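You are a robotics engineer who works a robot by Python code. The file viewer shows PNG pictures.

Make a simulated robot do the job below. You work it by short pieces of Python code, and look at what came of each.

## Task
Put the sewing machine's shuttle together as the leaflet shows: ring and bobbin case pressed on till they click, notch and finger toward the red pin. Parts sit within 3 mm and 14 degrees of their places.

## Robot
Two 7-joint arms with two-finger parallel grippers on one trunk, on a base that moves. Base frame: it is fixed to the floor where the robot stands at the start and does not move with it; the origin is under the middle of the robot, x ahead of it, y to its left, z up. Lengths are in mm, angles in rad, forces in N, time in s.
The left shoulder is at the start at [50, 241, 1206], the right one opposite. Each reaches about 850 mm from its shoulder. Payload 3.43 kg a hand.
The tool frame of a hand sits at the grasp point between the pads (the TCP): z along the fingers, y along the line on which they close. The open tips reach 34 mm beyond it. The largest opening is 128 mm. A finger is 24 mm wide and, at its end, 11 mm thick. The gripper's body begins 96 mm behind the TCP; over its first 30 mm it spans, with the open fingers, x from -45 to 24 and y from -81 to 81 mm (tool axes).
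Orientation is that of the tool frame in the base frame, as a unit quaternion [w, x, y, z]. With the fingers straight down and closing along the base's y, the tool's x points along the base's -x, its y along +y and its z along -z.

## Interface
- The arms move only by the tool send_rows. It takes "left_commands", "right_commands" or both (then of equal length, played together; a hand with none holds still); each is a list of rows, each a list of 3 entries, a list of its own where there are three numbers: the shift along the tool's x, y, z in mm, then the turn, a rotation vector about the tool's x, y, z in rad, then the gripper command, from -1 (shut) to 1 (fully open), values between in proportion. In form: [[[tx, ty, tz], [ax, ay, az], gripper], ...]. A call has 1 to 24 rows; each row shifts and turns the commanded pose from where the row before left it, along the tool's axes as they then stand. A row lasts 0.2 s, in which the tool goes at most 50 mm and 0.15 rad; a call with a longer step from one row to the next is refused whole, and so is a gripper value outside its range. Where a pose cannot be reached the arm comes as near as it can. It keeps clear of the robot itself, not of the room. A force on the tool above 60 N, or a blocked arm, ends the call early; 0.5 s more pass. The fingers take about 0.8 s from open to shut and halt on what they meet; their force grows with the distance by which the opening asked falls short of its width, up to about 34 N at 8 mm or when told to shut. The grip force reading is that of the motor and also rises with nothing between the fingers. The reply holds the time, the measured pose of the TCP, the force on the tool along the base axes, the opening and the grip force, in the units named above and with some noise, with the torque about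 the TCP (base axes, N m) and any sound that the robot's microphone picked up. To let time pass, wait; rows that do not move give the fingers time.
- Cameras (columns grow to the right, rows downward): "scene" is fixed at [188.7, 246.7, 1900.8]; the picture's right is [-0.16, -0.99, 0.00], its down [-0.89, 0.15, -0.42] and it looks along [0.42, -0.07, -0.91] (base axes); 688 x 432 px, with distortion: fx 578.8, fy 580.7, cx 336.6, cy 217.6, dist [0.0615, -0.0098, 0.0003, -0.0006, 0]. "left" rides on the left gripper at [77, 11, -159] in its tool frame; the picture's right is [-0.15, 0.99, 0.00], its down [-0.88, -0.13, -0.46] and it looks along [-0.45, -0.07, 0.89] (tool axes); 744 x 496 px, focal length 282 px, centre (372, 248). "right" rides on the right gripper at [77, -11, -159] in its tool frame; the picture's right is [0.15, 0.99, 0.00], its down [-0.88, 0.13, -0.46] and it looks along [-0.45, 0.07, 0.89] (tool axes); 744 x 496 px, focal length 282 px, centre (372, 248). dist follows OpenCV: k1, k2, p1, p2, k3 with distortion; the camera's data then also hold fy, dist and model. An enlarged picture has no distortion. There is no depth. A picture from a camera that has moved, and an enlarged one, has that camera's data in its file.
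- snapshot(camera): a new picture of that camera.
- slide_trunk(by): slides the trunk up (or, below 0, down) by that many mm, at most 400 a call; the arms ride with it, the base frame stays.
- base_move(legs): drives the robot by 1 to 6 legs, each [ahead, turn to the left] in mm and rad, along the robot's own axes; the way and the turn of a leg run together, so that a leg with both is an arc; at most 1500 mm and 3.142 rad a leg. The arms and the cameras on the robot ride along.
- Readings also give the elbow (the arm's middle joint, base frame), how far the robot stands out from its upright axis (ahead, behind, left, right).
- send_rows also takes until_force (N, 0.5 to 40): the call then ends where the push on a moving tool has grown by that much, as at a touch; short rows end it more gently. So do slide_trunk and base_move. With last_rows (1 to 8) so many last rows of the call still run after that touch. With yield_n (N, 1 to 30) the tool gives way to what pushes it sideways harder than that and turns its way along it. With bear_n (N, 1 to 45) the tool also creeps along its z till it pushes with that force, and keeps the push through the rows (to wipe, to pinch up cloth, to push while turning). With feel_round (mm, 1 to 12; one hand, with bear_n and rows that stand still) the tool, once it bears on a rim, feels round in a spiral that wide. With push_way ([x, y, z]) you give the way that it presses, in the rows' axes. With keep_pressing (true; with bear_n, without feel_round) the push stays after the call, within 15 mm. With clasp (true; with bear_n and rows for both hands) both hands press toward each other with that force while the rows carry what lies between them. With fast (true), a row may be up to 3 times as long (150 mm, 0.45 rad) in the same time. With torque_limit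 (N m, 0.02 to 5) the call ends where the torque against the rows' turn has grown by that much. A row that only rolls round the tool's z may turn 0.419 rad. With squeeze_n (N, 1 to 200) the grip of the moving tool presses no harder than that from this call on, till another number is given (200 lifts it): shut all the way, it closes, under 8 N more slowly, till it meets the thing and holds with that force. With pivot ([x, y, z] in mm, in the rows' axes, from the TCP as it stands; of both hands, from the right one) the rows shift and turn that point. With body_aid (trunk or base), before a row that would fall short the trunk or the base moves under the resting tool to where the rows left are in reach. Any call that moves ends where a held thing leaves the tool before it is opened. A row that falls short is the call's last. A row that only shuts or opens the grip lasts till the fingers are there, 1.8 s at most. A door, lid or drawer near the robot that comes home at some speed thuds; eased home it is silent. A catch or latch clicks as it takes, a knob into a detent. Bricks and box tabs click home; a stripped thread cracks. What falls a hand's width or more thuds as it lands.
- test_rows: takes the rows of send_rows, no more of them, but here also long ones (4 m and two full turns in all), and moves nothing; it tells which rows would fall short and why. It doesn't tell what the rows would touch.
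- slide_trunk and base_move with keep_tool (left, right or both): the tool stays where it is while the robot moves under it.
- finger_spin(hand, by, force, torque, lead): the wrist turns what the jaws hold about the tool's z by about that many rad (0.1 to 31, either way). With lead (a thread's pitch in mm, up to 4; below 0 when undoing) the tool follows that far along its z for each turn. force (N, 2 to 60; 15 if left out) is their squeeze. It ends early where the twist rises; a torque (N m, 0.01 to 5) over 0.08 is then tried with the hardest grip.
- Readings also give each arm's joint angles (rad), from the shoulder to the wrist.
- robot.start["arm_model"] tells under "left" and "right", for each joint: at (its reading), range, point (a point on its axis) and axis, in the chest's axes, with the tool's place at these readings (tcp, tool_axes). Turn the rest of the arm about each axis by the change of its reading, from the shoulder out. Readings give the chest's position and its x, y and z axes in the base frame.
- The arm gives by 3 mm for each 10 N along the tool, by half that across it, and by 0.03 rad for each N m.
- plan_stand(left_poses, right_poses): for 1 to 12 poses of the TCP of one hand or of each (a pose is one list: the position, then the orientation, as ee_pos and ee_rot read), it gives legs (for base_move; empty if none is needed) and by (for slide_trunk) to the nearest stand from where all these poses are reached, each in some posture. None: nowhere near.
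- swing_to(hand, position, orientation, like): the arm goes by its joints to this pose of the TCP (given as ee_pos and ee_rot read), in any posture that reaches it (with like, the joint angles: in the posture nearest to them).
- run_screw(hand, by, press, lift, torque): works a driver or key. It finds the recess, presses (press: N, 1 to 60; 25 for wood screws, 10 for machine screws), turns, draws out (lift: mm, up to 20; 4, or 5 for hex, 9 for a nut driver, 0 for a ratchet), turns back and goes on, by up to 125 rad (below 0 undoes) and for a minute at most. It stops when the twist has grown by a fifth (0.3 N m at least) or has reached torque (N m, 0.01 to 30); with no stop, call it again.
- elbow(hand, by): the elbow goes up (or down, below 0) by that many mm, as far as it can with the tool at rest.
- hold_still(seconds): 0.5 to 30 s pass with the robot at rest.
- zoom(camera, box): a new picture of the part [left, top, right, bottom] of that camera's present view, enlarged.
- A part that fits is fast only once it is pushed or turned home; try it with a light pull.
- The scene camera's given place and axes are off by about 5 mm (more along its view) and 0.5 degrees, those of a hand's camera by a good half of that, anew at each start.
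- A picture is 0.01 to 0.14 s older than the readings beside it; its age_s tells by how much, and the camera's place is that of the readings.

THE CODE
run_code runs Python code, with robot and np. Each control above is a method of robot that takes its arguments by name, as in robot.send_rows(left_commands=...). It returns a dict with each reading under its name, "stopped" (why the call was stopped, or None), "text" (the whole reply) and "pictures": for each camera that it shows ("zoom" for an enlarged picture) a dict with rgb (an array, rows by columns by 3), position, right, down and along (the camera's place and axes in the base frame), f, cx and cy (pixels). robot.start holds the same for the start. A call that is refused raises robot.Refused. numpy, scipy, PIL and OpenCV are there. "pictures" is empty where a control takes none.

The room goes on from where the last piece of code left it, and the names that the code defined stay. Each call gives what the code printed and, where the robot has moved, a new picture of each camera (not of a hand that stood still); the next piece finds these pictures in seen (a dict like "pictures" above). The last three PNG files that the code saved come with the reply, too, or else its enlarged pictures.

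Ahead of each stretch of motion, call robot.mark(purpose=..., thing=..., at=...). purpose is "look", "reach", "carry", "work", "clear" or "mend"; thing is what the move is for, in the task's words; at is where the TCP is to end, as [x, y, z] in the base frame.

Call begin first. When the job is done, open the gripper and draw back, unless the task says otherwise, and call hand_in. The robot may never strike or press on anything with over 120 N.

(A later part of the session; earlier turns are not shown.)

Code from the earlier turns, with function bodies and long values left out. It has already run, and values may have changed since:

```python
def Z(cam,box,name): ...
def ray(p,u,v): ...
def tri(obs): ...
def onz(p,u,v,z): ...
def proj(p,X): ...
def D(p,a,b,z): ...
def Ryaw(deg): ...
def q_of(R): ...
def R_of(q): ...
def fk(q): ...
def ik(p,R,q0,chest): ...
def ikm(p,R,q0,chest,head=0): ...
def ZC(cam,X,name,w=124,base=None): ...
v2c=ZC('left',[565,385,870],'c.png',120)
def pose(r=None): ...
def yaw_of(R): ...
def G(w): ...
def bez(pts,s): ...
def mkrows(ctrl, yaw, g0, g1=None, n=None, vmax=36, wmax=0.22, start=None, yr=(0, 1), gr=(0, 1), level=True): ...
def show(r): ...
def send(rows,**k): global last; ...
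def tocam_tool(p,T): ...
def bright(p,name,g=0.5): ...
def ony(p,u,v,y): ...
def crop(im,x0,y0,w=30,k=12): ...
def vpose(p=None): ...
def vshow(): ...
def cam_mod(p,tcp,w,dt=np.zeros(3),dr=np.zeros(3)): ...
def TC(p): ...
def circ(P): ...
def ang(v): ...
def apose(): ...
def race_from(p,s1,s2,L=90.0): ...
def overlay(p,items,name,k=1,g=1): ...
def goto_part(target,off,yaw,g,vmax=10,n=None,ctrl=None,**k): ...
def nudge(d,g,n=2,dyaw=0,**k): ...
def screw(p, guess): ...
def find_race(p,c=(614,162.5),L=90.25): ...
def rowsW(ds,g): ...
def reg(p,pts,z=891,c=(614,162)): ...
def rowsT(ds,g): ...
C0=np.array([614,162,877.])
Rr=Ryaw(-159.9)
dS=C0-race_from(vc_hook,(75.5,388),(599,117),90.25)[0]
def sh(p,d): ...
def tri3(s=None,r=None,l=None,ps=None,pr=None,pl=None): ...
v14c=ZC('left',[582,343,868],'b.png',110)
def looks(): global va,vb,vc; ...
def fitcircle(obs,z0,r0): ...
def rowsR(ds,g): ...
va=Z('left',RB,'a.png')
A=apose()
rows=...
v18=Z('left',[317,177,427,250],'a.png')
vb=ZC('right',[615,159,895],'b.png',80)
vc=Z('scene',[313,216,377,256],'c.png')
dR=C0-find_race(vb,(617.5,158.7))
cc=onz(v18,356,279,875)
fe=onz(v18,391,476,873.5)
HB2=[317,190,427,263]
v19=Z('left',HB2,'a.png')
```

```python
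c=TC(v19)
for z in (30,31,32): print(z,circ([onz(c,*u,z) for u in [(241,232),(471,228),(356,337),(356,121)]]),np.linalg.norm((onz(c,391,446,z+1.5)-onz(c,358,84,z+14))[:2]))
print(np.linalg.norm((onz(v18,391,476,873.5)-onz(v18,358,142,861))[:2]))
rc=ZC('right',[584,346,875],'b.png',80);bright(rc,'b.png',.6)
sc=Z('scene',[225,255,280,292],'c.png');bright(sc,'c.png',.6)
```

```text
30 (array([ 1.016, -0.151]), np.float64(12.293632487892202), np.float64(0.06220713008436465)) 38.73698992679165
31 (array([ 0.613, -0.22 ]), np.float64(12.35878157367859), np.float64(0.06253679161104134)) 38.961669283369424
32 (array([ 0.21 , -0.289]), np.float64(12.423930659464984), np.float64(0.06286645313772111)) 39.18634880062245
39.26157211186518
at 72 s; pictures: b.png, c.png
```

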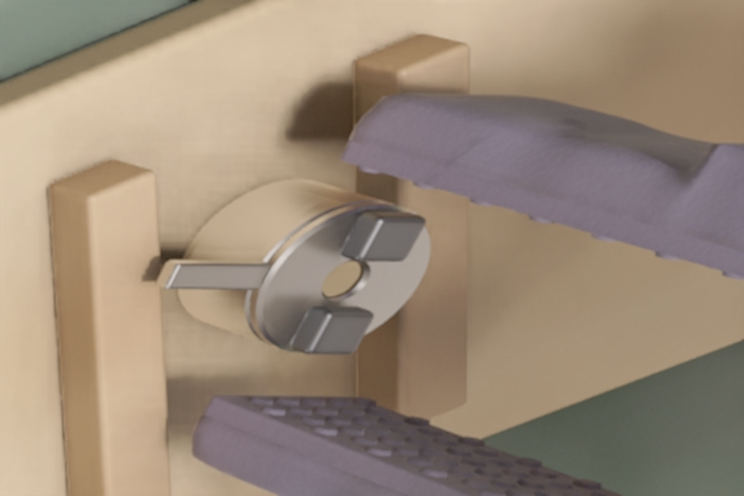

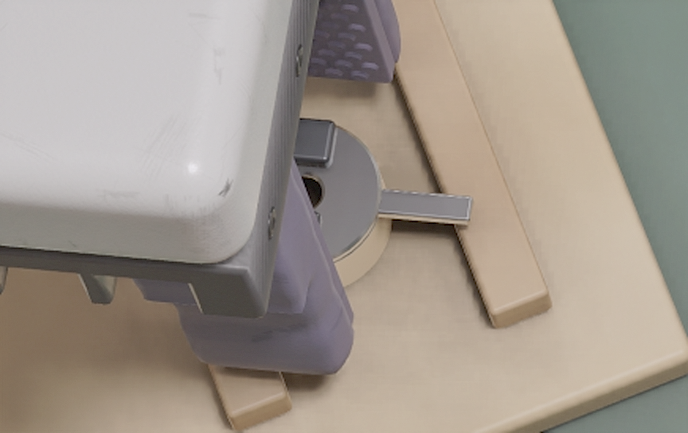

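```python
send([[[0,0,1.1],[0,0,0],G(37.6)],[[0,0,0],[0,0,0],-1]],squeeze_n=28);V=vshow()
v20=Z('left',HB2,'a.png')
overlay(TC(v20),[([0.3,-0.1,30.5],12.4,(255,0,0)),([0.3,-0.1,30.5],3.4,(255,0,0)),([0.3,-0.1,44.5],12.35,(0,255,0))],'a.png',1)
rc=ZC('right',[584,346,875],'b.png',80);bright(rc,'b.png',.6)
```

```text
t 73.0 pos [585.  347.2 905.5] yaw -104.54 z [ 0.005  0.004 -1.   ] F [0.0, 0.4, -0.2] T [0.0, 0.0, 0.0] w 24.1 gf 26.1 stop None
   q [0.723, 1.843, -1.114, 1.977, 1.614, -1.148, -1.257] chest [122.0, -24.9, 1208.0]
   >> left joints allow a turn about the tool's z of: [1.745, -4.189]
V [584.28 346.11 904.73] tip [584.49 346.2  871.23] yaw -104.37 [ 0.006  0.003 -1.   ]
at 73 s; pictures: scene, left, a.png, b.png
```

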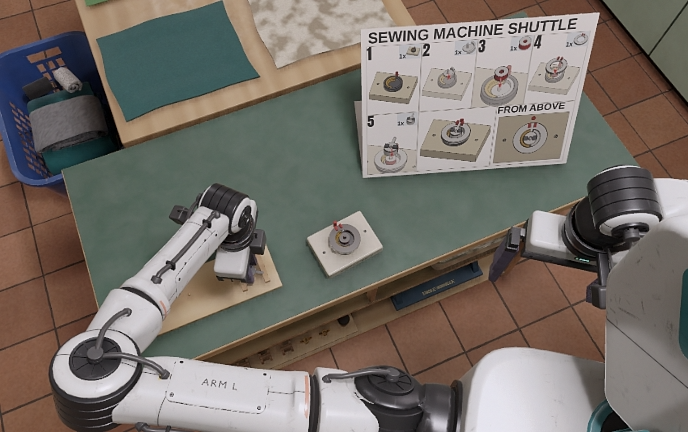

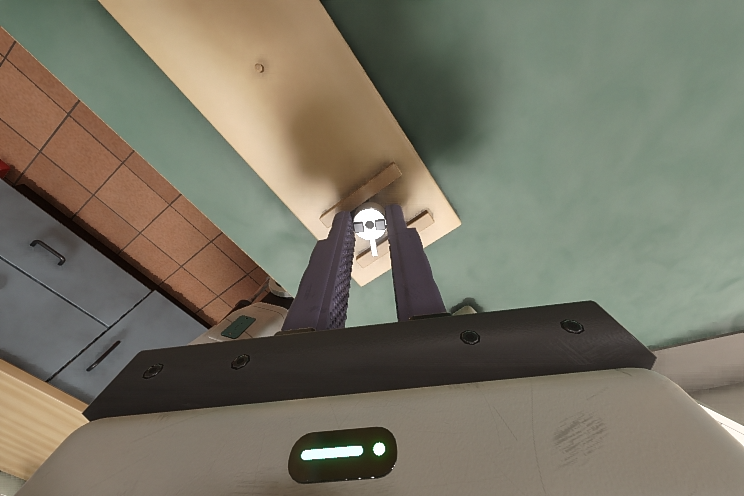

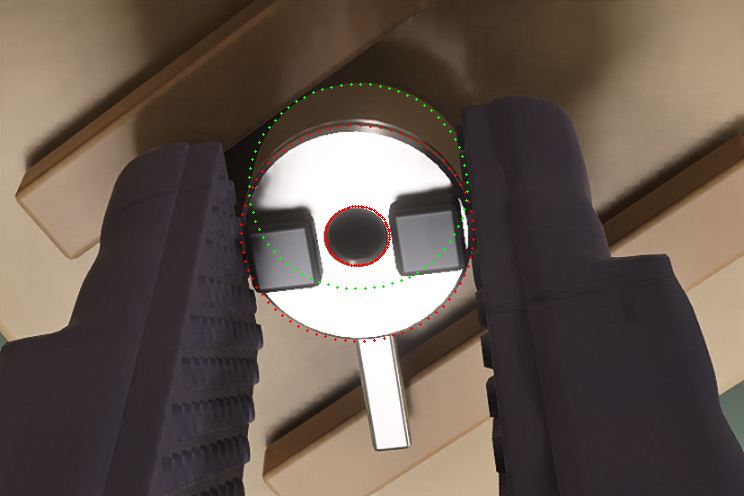

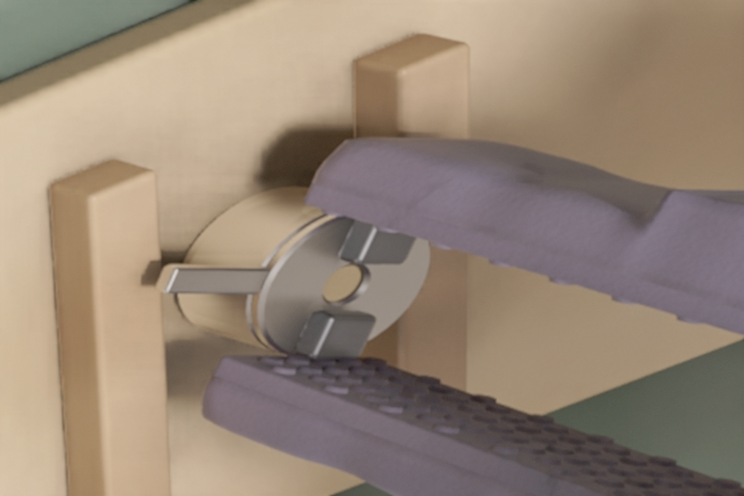

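```python
c=TC(v20);fa=ang(onz(c,393,448,32)-onz(c,357,236,30.5));print(fa)
CO=[0.3,-0.1,44.5]
A=apose();tg=np.array([614.5,161,909])-Ryaw(20.1)@CO
rows=mkrows([A[0]+[0,0,75],[600,255,985],tg+[0,0,35],tg],20.1,-1,start=A,yr=(0.06,0.97),n=23)
print(max(np.linalg.norm(r[1]) for r in rows),robot.test_rows(left_commands=rows)['text'])
robot.mark(purpose='carry',thing='bobbin case',at=[614,161,929])
send(rows);V=vshow()
RB=[297,160,447,260]
def looks():
    global va,vb,vc
    va=Z('left',RB,'a.png');bright(va,'a.png',.7)
    vb=ZC('right',[615,159,897],'b.png',80);bright(vb,'b.png',.6)
    vc=Z('scene',[313,216,377,256],'c.png');bright(vc,'c.png',.6)
looks();RC=find_race(va,(613.5,160));print('tool-race',Rr.T@(V[0]+V[1]@CO-RC))
```

```text
179.95012227836745
0.14264894967867037 every row is in reach
t 77.9 pos [615.6 162.5 953.1] yaw 19.7 z [ 0.    -0.002 -1.   ] F [-0.4, -0.6, -0.1] T [-0.01, -0.01, 0.01] w 24.0 gf 26.7 stop None
   q [0.89, 1.26, -0.846, 2.033, 1.424, -1.716, 1.421] chest [123.0, -23.7, 1206.6]
   >> left joints allow a turn about the tool's z of: [4.363, -1.571]
V [615.67 158.8  952.76] tip [615.74 158.8  919.26] yaw 19.67 [ 0.002  0.    -1.   ]
screws [620.921 173.351] [106.226 250.06 ] race [613.628 157.73  877.767] -70.02
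tool-race [  2.075  -0.179 -30.492]
at 78 s; pictures: scene, left, a.png, b.png, c.png
```

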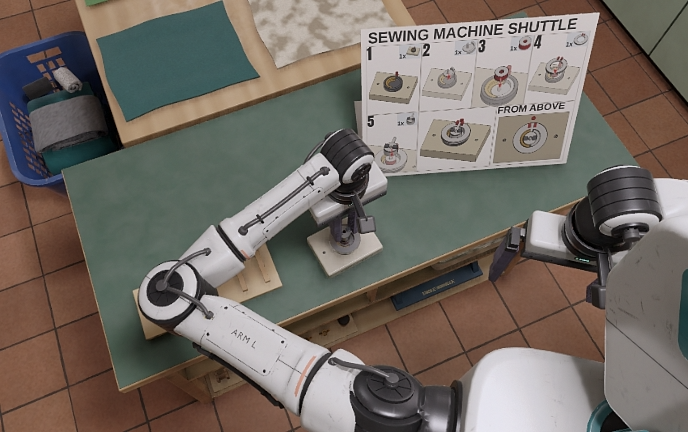

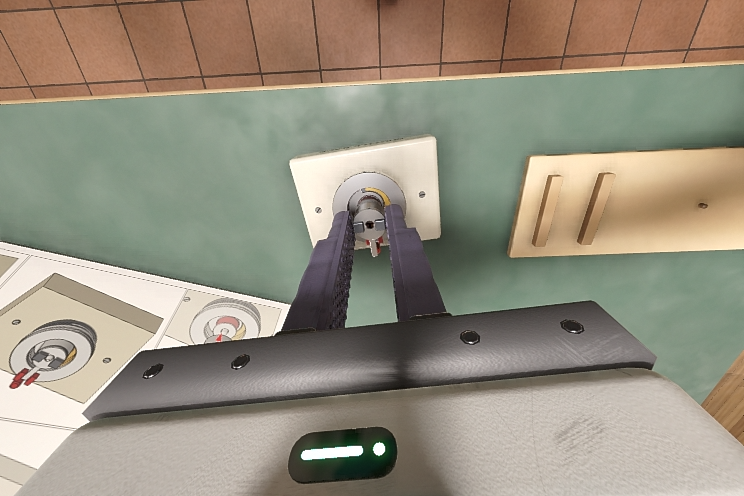

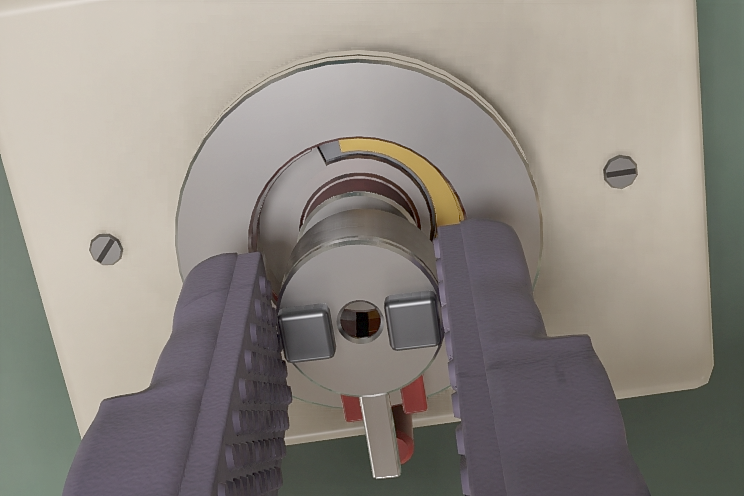

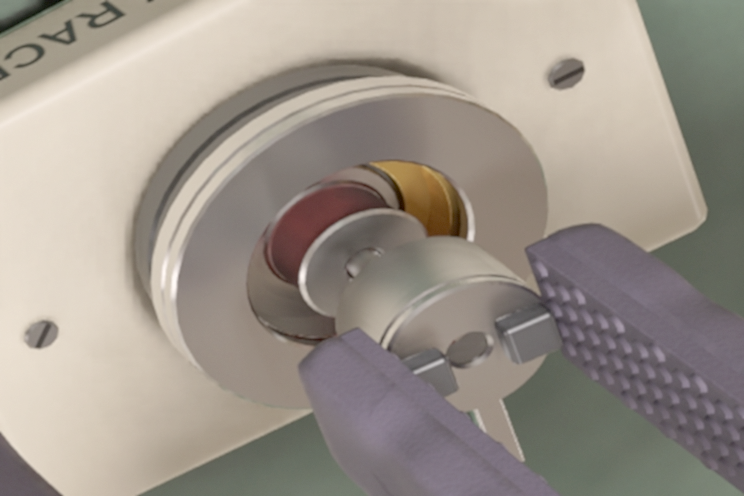

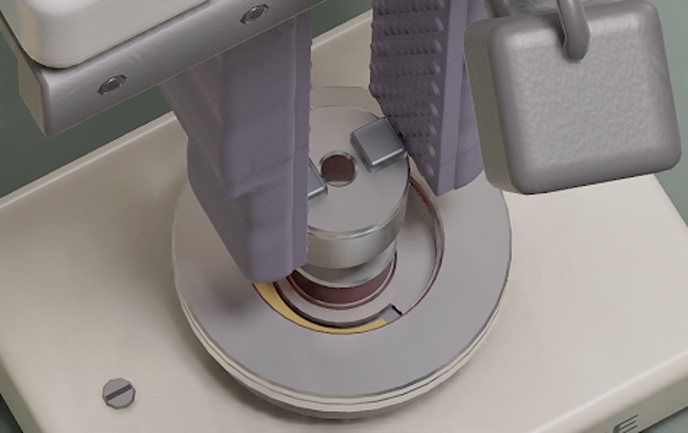

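```python
dR=C0-find_race(vb,(617.5,158.7))
print('case top',tri3((339,170),(470,349),(360,322)),tri3((339,170),(470,349)))
print(onz(TC(va),360,322,30.5))
v21=Z('left',HB2,'a.png')
overlay(TC(v21),[([0.3,-0.1,30.5],12.4,(255,0,0)),([0.3,-0.1,30.5],3.4,(255,0,0)),([0.3,-0.1,44.5],12.35,(0,255,0))],'a.png',1,.7)
```

```text
screws [565.552  73.428] [ 39.839 335.131] race [619.027 159.438 875.583] -69.82
case top (array([  1.65,  -0.14, -45.1 ]), [0.1, 0.1, 0.2]) (array([  1.43,  -0.12, -45.2 ]), [0.0, 0.0])
[ 0.222 -0.314 30.5  ]
at 78 s; pictures: a.png
```

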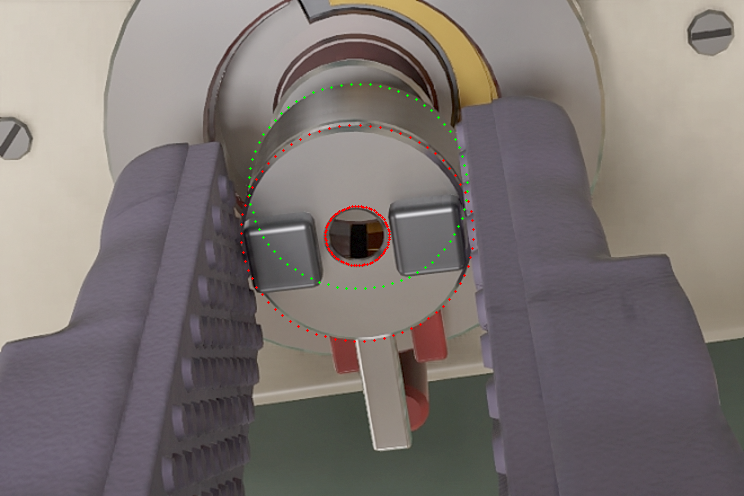

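```python
send(rowsR([[-0.15,0,2],[-0.2,0,3.5],[-0.1,0,3.3],[0,0,2]],-1),until_force=4);V=vshow()
looks();RC=find_race(va,(613.5,158.5));print('tool-race',Rr.T@(V[0]+V[1]@CO-RC))
```

```text
t 79.0 pos [614.6 160.5 941.5] yaw 20.04 z [-0.006  0.001 -1.   ] F [-0.2, 0.8, 0.3] T [-0.01, -0.01, 0.03] w 24.0 gf 25.4 stop None
   q [0.871, 1.251, -0.857, 2.026, 1.408, -1.698, 1.428] chest [123.0, -23.7, 1206.6]
   >> left joints allow a turn about the tool's z of: [4.363, -1.571]
V [615.19 158.5  941.6 ] tip [615.1  158.53 908.1 ] yaw 20.12 [-0.003  0.001 -1.   ]
screws [639.155 202.575] [103.851 279.665] race [614.047 159.126 877.596] -69.81
tool-race [  0.456   1.005 -19.501]
at 79 s; pictures: scene, left, a.png, b.png, c.png
```

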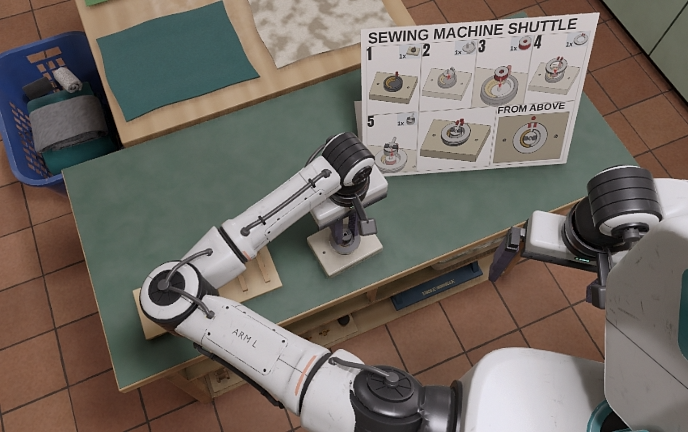

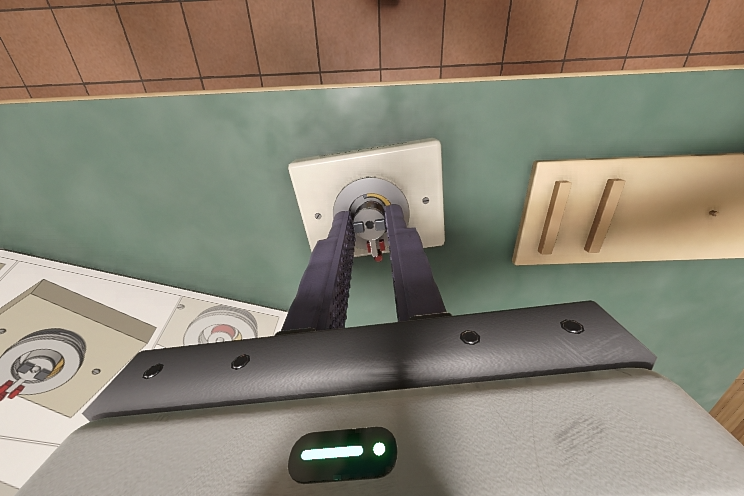

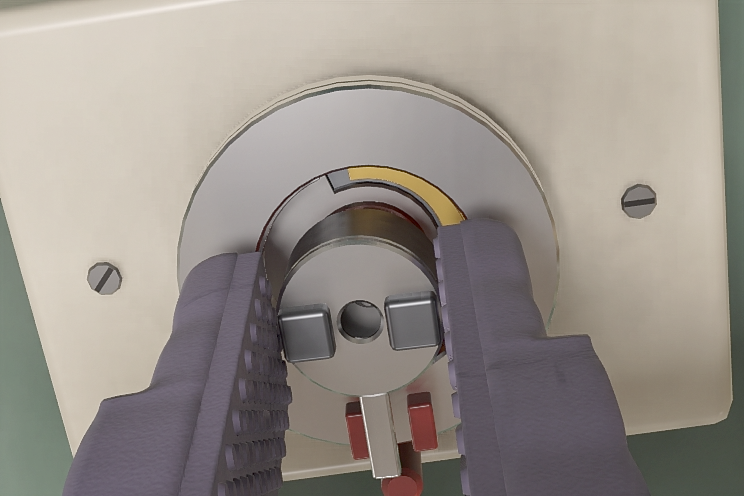

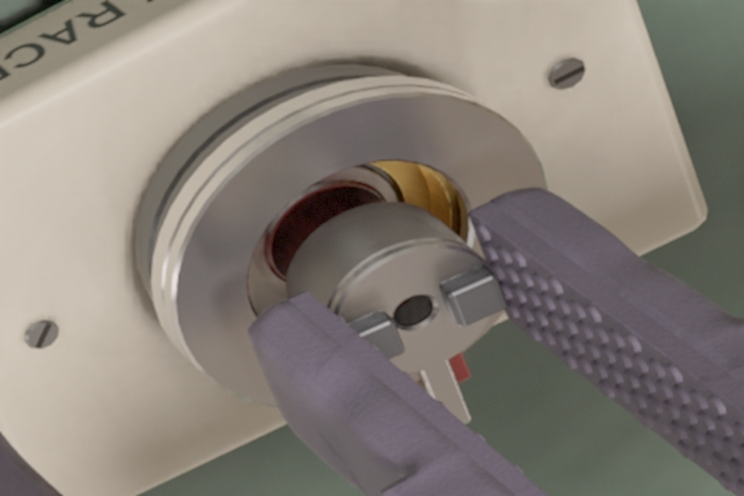

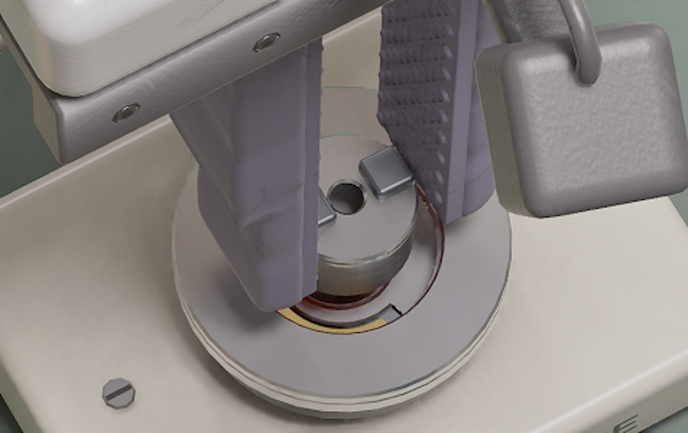

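```python
print('case top',tri3((348,197),(415,312),(360,322)))
send(rowsR([[0.3,-0.5,0.5]],-1),until_force=4);V=vshow()
looks();RC=find_race(va,(613.5,158.5));print('tool-race',Rr.T@(V[0]+V[1]@CO-RC))
```

```text
case top (array([  0.41,   1.21, -34.  ]), [0.1, 0.1, 0.0])
t 79.5 pos [614.8 160.4 942.6] yaw 20.04 z [-0.004  0.001 -1.   ] F [-0.1, 0.3, -0.6] T [-0.02, -0.03, 0.05] w 24.0 gf 25.7 stop None
   q [0.869, 1.255, -0.857, 2.026, 1.408, -1.695, 1.426] chest [123.0, -23.7, 1206.6]
   >> left joints allow a turn about the tool's z of: [4.363, -1.571]
V [614.53 158.98 940.49] tip [614.38 159.04 906.99] yaw 20.15 [-0.004  0.002 -1.   ]
screws [634.278 199.475] [ 99.913 277.598] race [613.146 158.885 876.01 ] -69.68
tool-race [  0.87    0.348 -19.977]
at 80 s; pictures: scene, a.png, b.png, c.png
```

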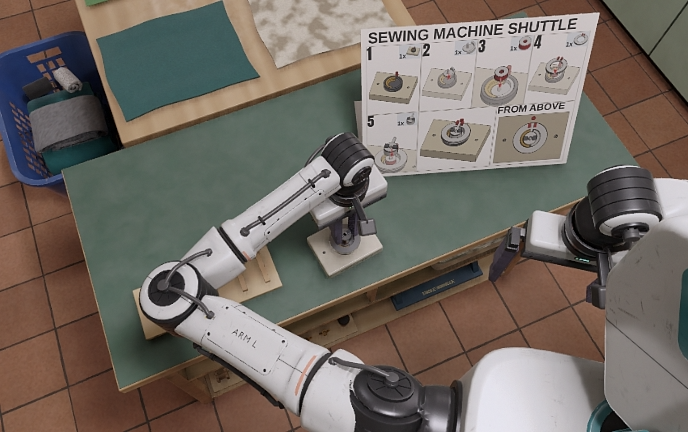

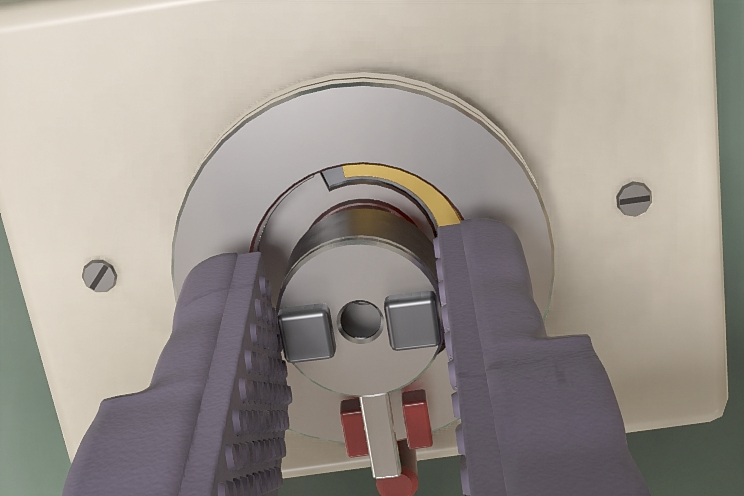

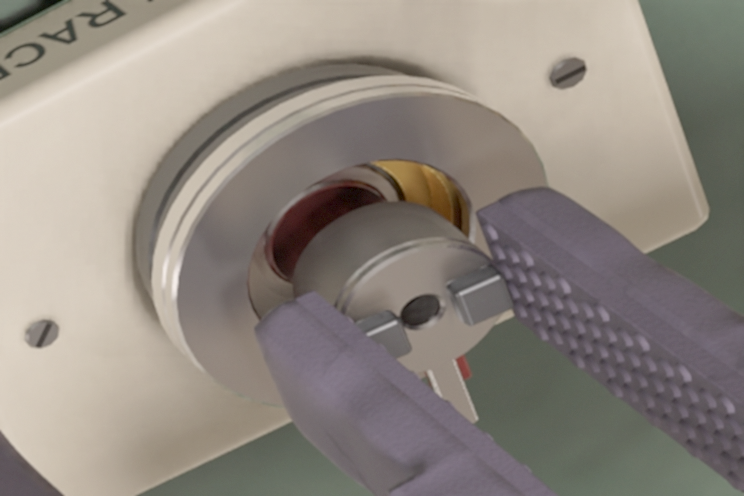

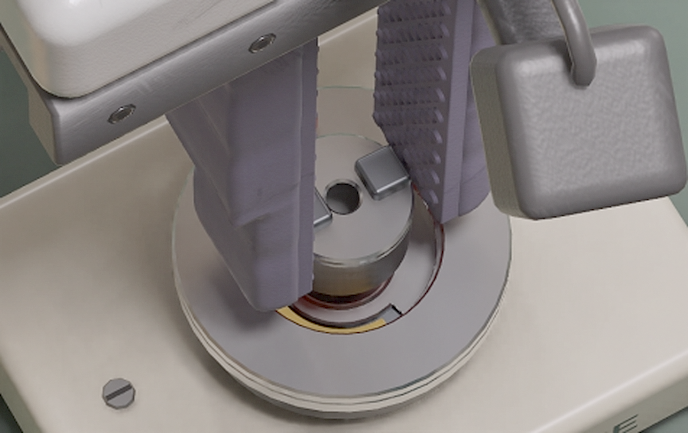

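```python
send(rowsR([[0.15,-0.4,0.6],[0,-0.05,0.9],[0,0,1],[0,0,1.1],[0,0,1.1]],-1),until_force=2.5);V=vshow()
looks();RC=find_race(va,(613.5,158.5));print('tool-race',Rr.T@(V[0]+V[1]@CO-RC))
```

```text
t 80.9 pos [613.7 162.6 938.2] yaw 20.04 z [-0.004 -0.001 -1.   ] F [-0.7, 0.3, 0.1] T [0.02, 0.01, 0.03] w 24.0 gf 26.2 stop None
   q [0.855, 1.264, -0.86, 2.033, 1.401, -1.676, 1.424] chest [123.0, -23.8, 1206.6]
   >> left joints allow a turn about the tool's z of: [4.363, -1.571]
V [613.86 161.02 936.22] tip [613.82 161.03 902.72] yaw 20.09 [-0.001  0.001 -1.   ]
screws [627.768 217.189] [ 83.957 294.034] race [614.192 159.275 876.9  ] -69.95
tool-race [ -0.05   -1.688 -14.82 ]
at 81 s; pictures: scene, left, a.png, b.png, c.png
```

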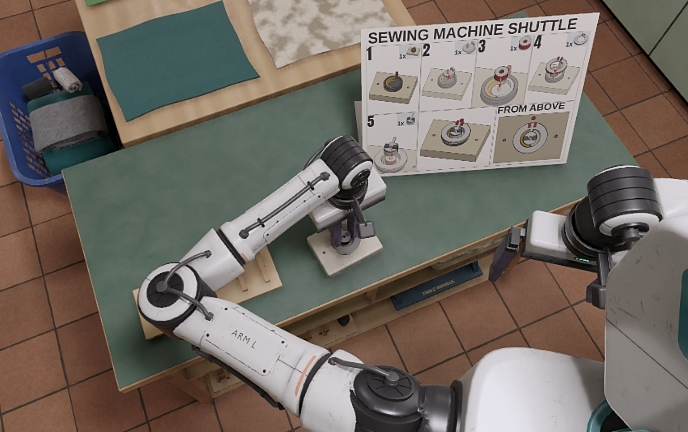

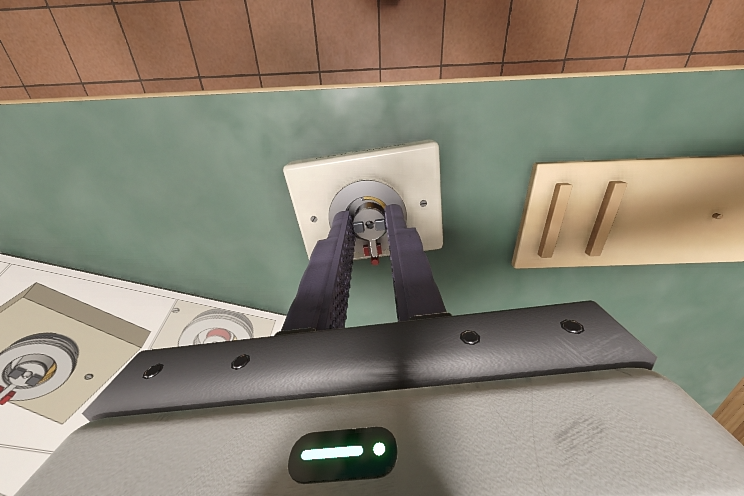

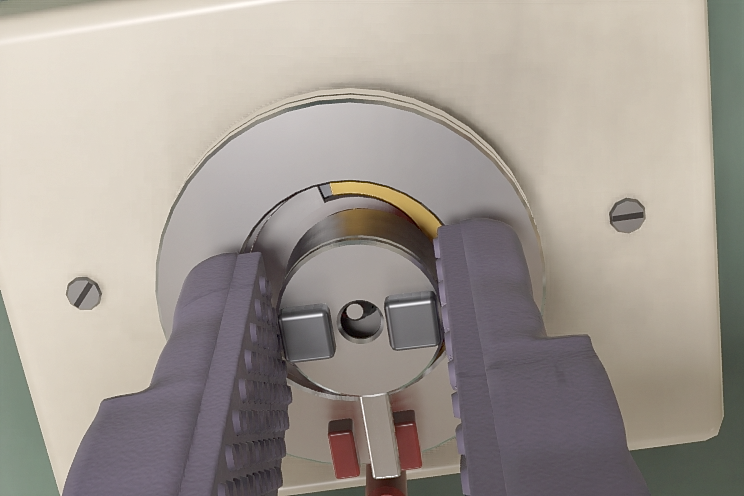

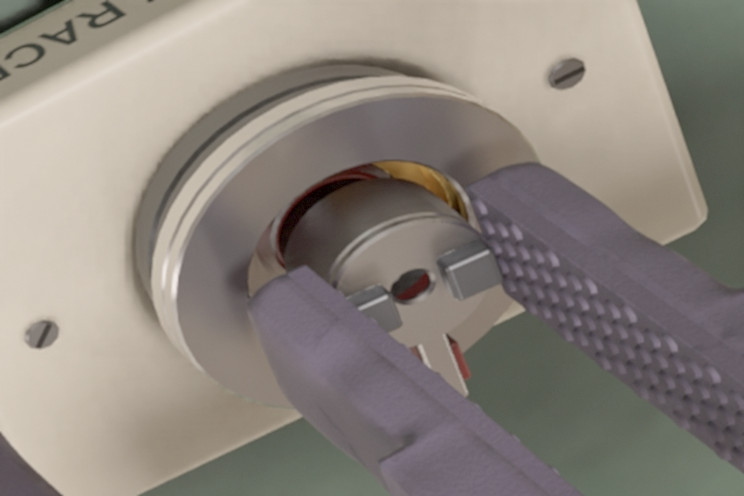

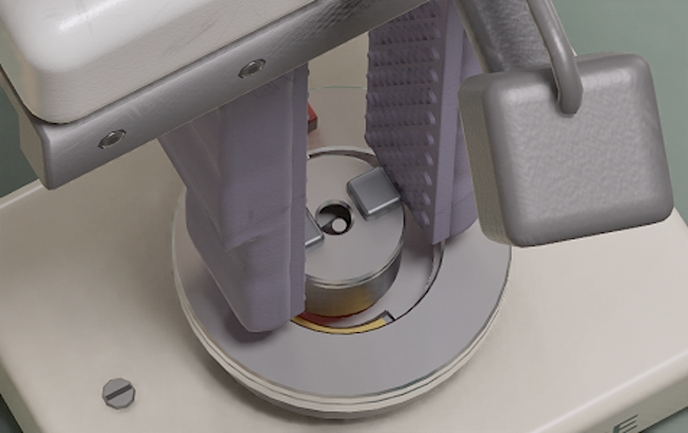

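```python
print('case top',tri3((334,217),(412,286),(360,322)),'post',tri3((339,226),None,(355,312)))
send(rowsR([[0.1,0.4,0.4],[0.1,0.35,0.6],[0,0,0.8]],-1),until_force=3);V=vshow()
looks();RC=find_race(va,(613.5,158.5));print('tool-race',Rr.T@(V[0]+V[1]@CO-RC))
```

```text
case top (array([  0.14,  -1.55, -28.9 ]), [0.1, 0.1, 0.1]) post (array([  0.05,  -0.73, -24.6 ]), [0.1, 0.1])
t 81.7 pos [615.1 162.5 935.6] yaw 20.04 z [-0.004  0.001 -1.   ] F [-0.7, -0.2, 0.4] T [-0.02, -0.01, 0.01] w 24.0 gf 25.5 stop None
   q [0.855, 1.258, -0.862, 2.025, 1.4, -1.677, 1.421] chest [122.9, -23.7, 1206.6]
   >> left joints allow a turn about the tool's z of: [4.363, -1.571]
V [615.41 159.69 936.21] tip [615.28 159.71 902.71] yaw 20.14 [-0.004  0.001 -1.   ]
screws [630.994 210.936] [ 83.713 288.865] race [614.247 157.937 877.844] -69.88
tool-race [  1.237  -1.231 -13.864]
at 82 s; pictures: scene, a.png, b.png, c.png
```

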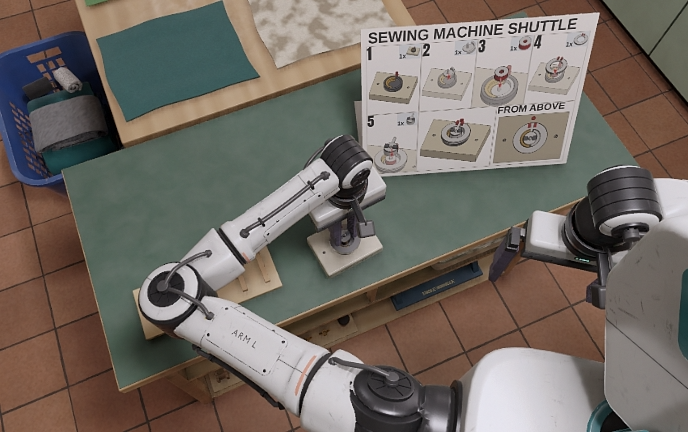

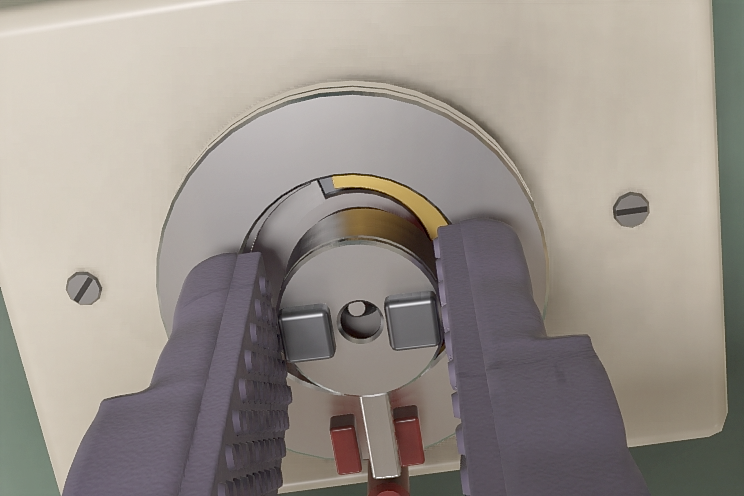

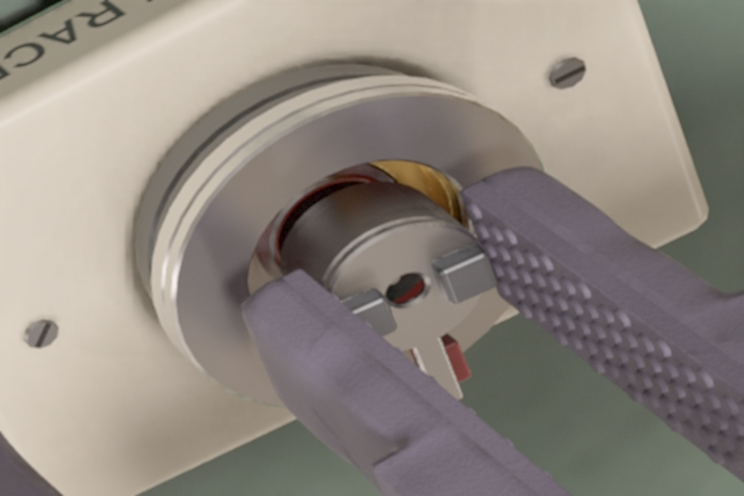

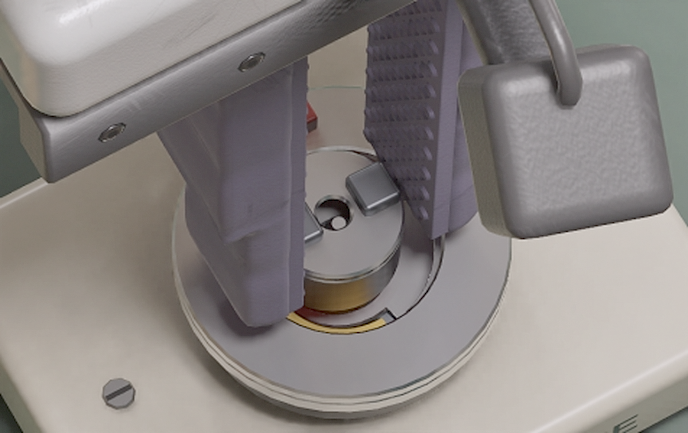

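```python
send(rowsR([[-0.2,0.35,0.7],[-0.2,0.3,0.8],[0,0,0.9],[0,0,0.9]],-1),until_force=3);V=vshow()
looks();RC=find_race(va,(613.5,158.5));print('tool-race',Rr.T@(V[0]+V[1]@CO-RC))
```

```text
t 82.9 pos [616.2 160.4 931. ] yaw 20.15 z [-0.006  0.001 -1.   ] F [-0.4, 1.4, 1.0] T [0.06, 0.05, 0.01] w 24.0 gf 26.1 stop None
   q [0.852, 1.248, -0.867, 2.018, 1.391, -1.676, 1.421] chest [122.7, -23.7, 1206.7]
   >> left joints allow a turn about the tool's z of: [4.363, -1.571]
V [617.06 159.29 932.08] tip [616.9  159.38 898.58] yaw 20.27 [-0.005  0.003 -1.   ]
screws [646.598 216.03 ] [ 89.933 295.202] race [615.082 159.331 877.672] -69.78
tool-race [ 1.386  0.637 -9.91 ]
at 83 s; pictures: scene, left, a.png, b.png, c.png
```

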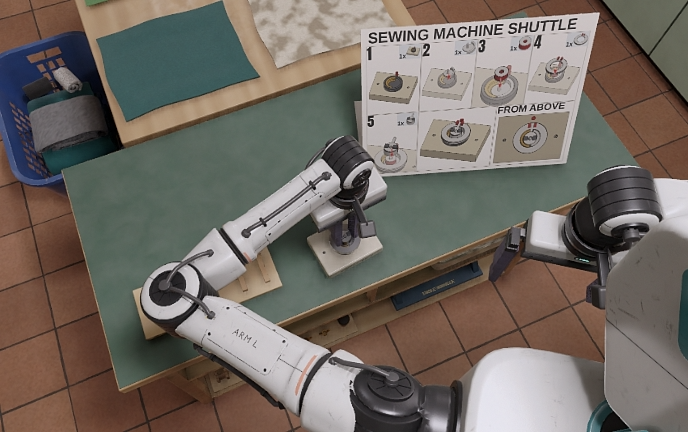

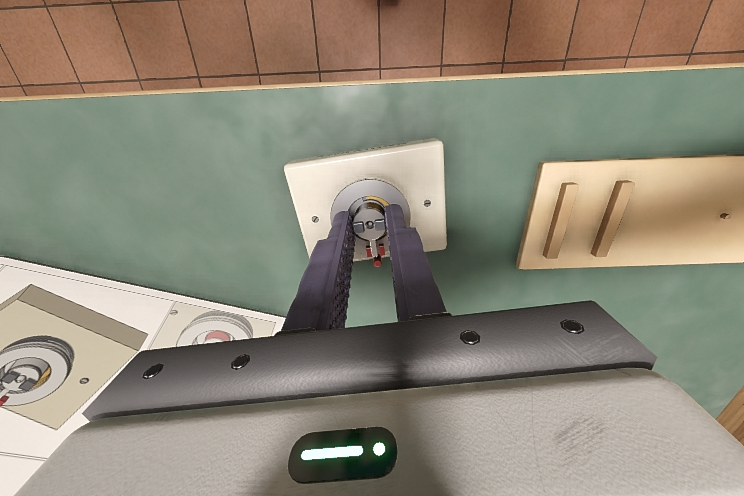

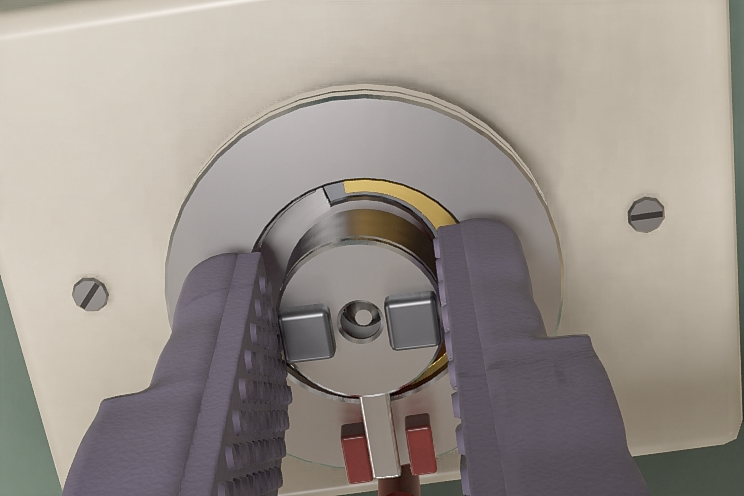

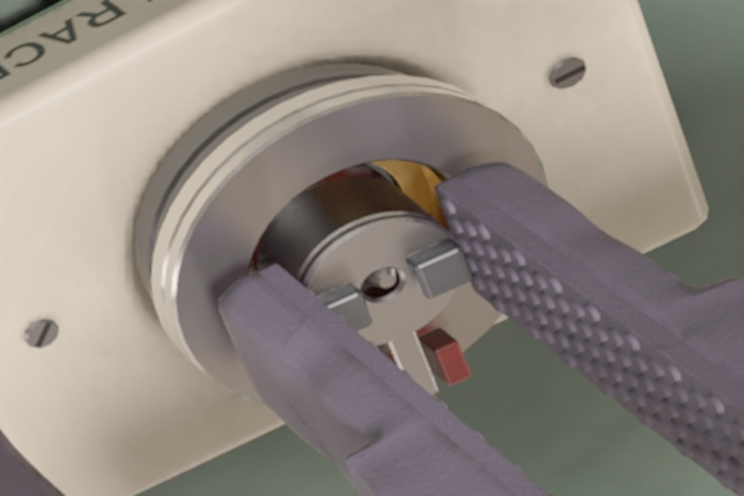

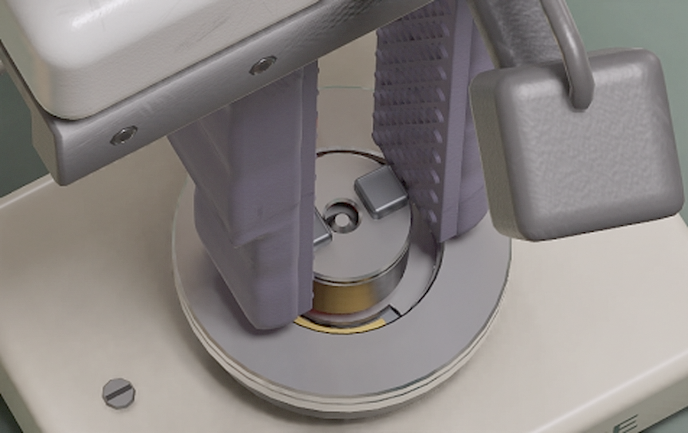

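```python
robot.mark(purpose='work',thing='bobbin case',at=[615,161,929])
send(rowsR([[-0.3,-0.15,0.5],[-0.25,-0.1,0.7]]+[[0,0,0.8]]*4+[[0,0,1.1]]*7,-1),until_force=15);V=vshow()
looks();RC=find_race(va,(613.5,158.5));print('tool-race',Rr.T@(V[0]+V[1]@CO-RC))
```

```text
t 85.7 pos [613.1 159.4 930.8] yaw 20.15 z [ 0.003 -0.008 -1.   ] F [-1.5, 0.9, 3.3] T [-0.03, 0.0, 0.01] w 24.0 gf 26.0 stop stopped in row 12 (left hand): the force on the tool changed by as much as was asked; the commanded pose now lies on the row's line, as far along as the tool got
   q [0.838, 1.262, -0.864, 2.032, 1.384, -1.653, 1.426] chest [122.7, -23.7, 1206.6]
   >> left joints allow a turn about the tool's z of: [4.363, -1.571]
   >> heard: snap
   >> stopped in row 12 (left hand): the force on the tool changed by as much as was asked; the commanded pose now lies on the row's line, as far along as the tool got
V [615.07 159.65 929.91] tip [615.28 159.49 896.41] yaw 20.27 [ 0.006 -0.005 -1.   ]
screws [650.109 226.209] [ 90.203 303.39 ] race [614.482 159.695 877.356] -69.79
tool-race [ 0.426  0.634 -8.053]
at 86 s; pictures: scene, a.png, b.png, c.png
```

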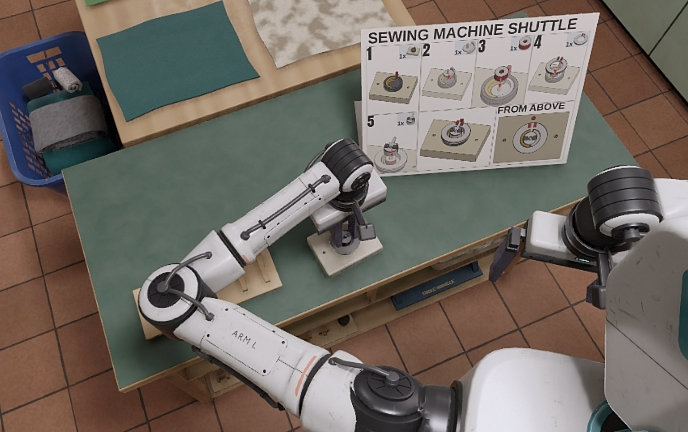

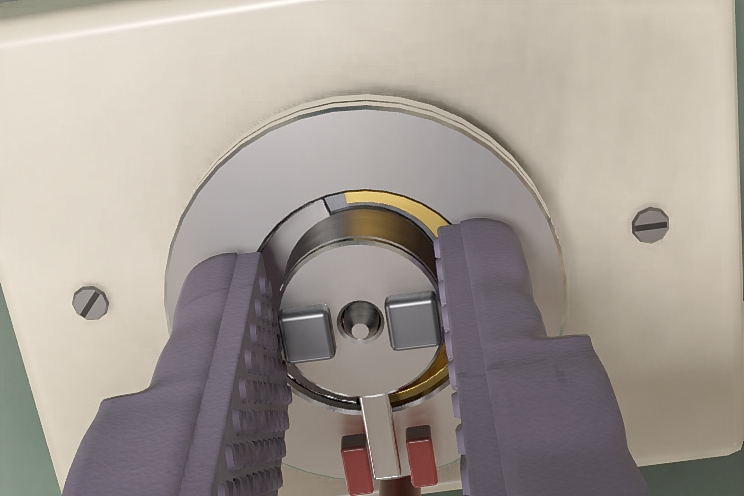

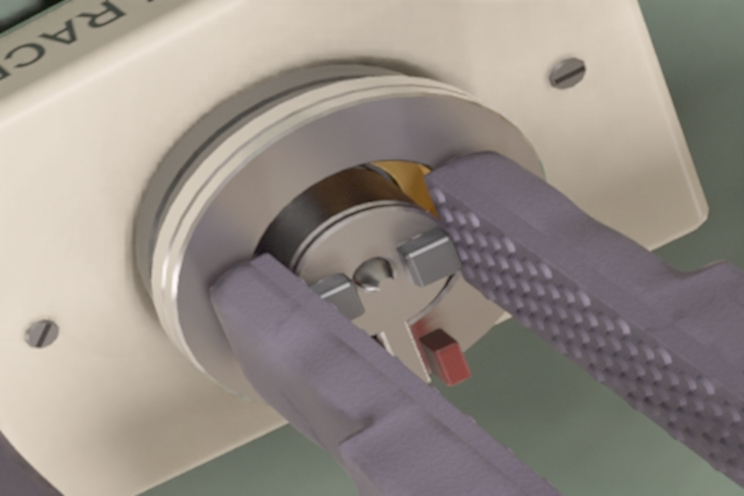

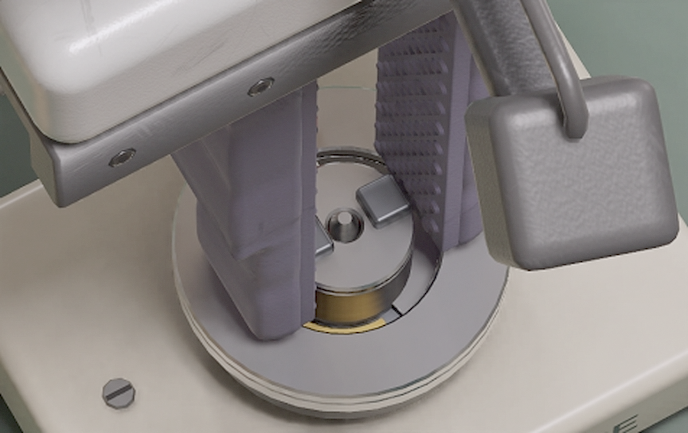

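```python
print('case top',tri3((345,224),(373,273),(360,322)))
send(rowsW([[0,0,1.2],[0,0,1.0],[0,0,0.6],[0,0,0],[0,0,0],[0,0,0]],-1));V=vshow()
looks();RC=find_race(va,(613.5,158.5));print('tool-race',Rr.T@(V[0]+V[1]@CO-RC))
```

```text
case top (array([  0.39,   0.68, -22.2 ]), [0.3, 0.3, 0.0])
t 86.9 pos [614.7 160.6 932.3] yaw 20.15 z [-0.003 -0.005 -1.   ] F [-0.3, 0.1, 0.2] T [0.01, 0.0, 0.0] w 24.0 gf 25.9 stop None
   q [0.846, 1.257, -0.862, 2.025, 1.395, -1.667, 1.422] chest [123.1, -23.7, 1206.7]
   >> left_mean force: [0.13, -0.12, -1.76]
   >> right_mean force: [-0.2, 0.2, 0.32]
   >> left joints allow a turn about the tool's z of: [4.363, -1.571]
   >> heard: pop
V [616.62 157.83 932.2 ] tip [616.51 157.72 898.7 ] yaw 20.12 [-0.003 -0.003 -1.   ]
screws [647.32  221.968] [ 93.166 299.042] race [615.709 158.011 877.12 ] -69.97
tool-race [  0.306   0.677 -10.584]
at 87 s; pictures: scene, a.png, b.png, c.png
```

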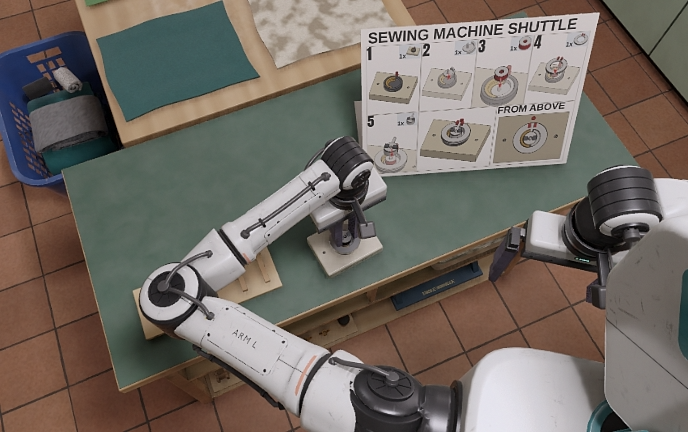

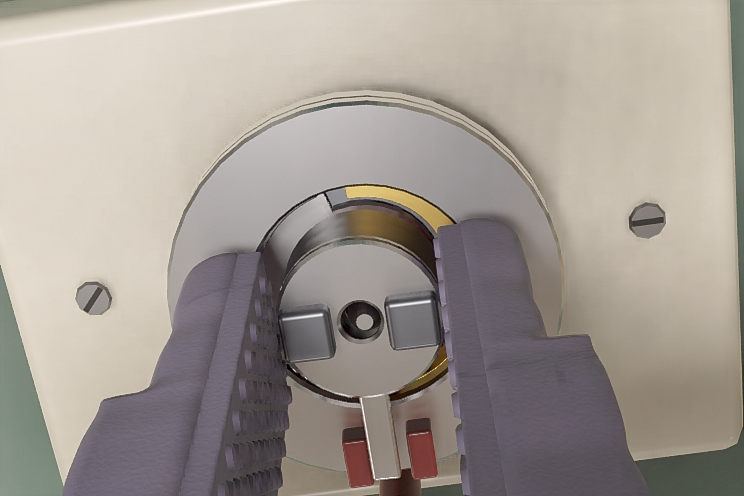

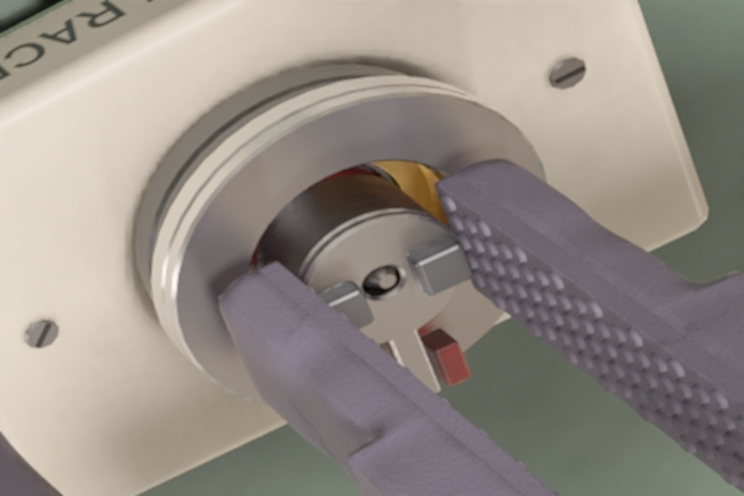

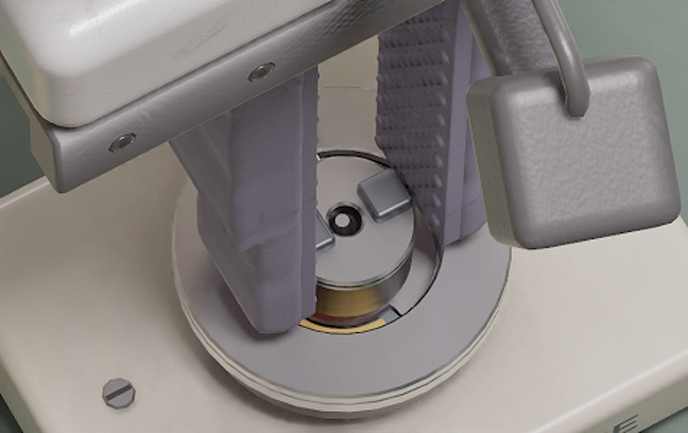

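```python
robot.mark(purpose='mend',thing='bobbin case',at=[615,161,930])
send(rowsR([[0,0,-2.5],[0,0,-2.8],[0,0,-1],[0,-0.1,1],[0,-0.1,2],[0,0,1.8],[0,0,1]],-1),until_force=4);V=vshow()
looks();RC=find_race(va,(613.5,158.5));print('tool-race',Rr.T@(V[0]+V[1]@CO-RC))
```

```text
t 88.7 pos [614.8 160.6 932. ] yaw 20.15 z [-0.008 -0.003 -1.   ] F [-1.2, 1.6, 0.7] T [0.05, 0.08, 0.02] w 24.0 gf 26.0 stop None
   q [0.845, 1.251, -0.862, 2.019, 1.391, -1.67, 1.419] chest [122.8, -23.7, 1206.7]
   >> left joints allow a turn about the tool's z of: [4.363, -1.571]
V [616.28 158.74 929.25] tip [616.14 158.64 895.75] yaw 20.14 [-0.004 -0.003 -1.   ]
screws [648.649 220.361] [ 91.78  298.649] race [614.803 158.838 875.173] -69.88
tool-race [ 0.839  0.759 -9.575]
at 89 s; pictures: scene, a.png, b.png, c.png
```

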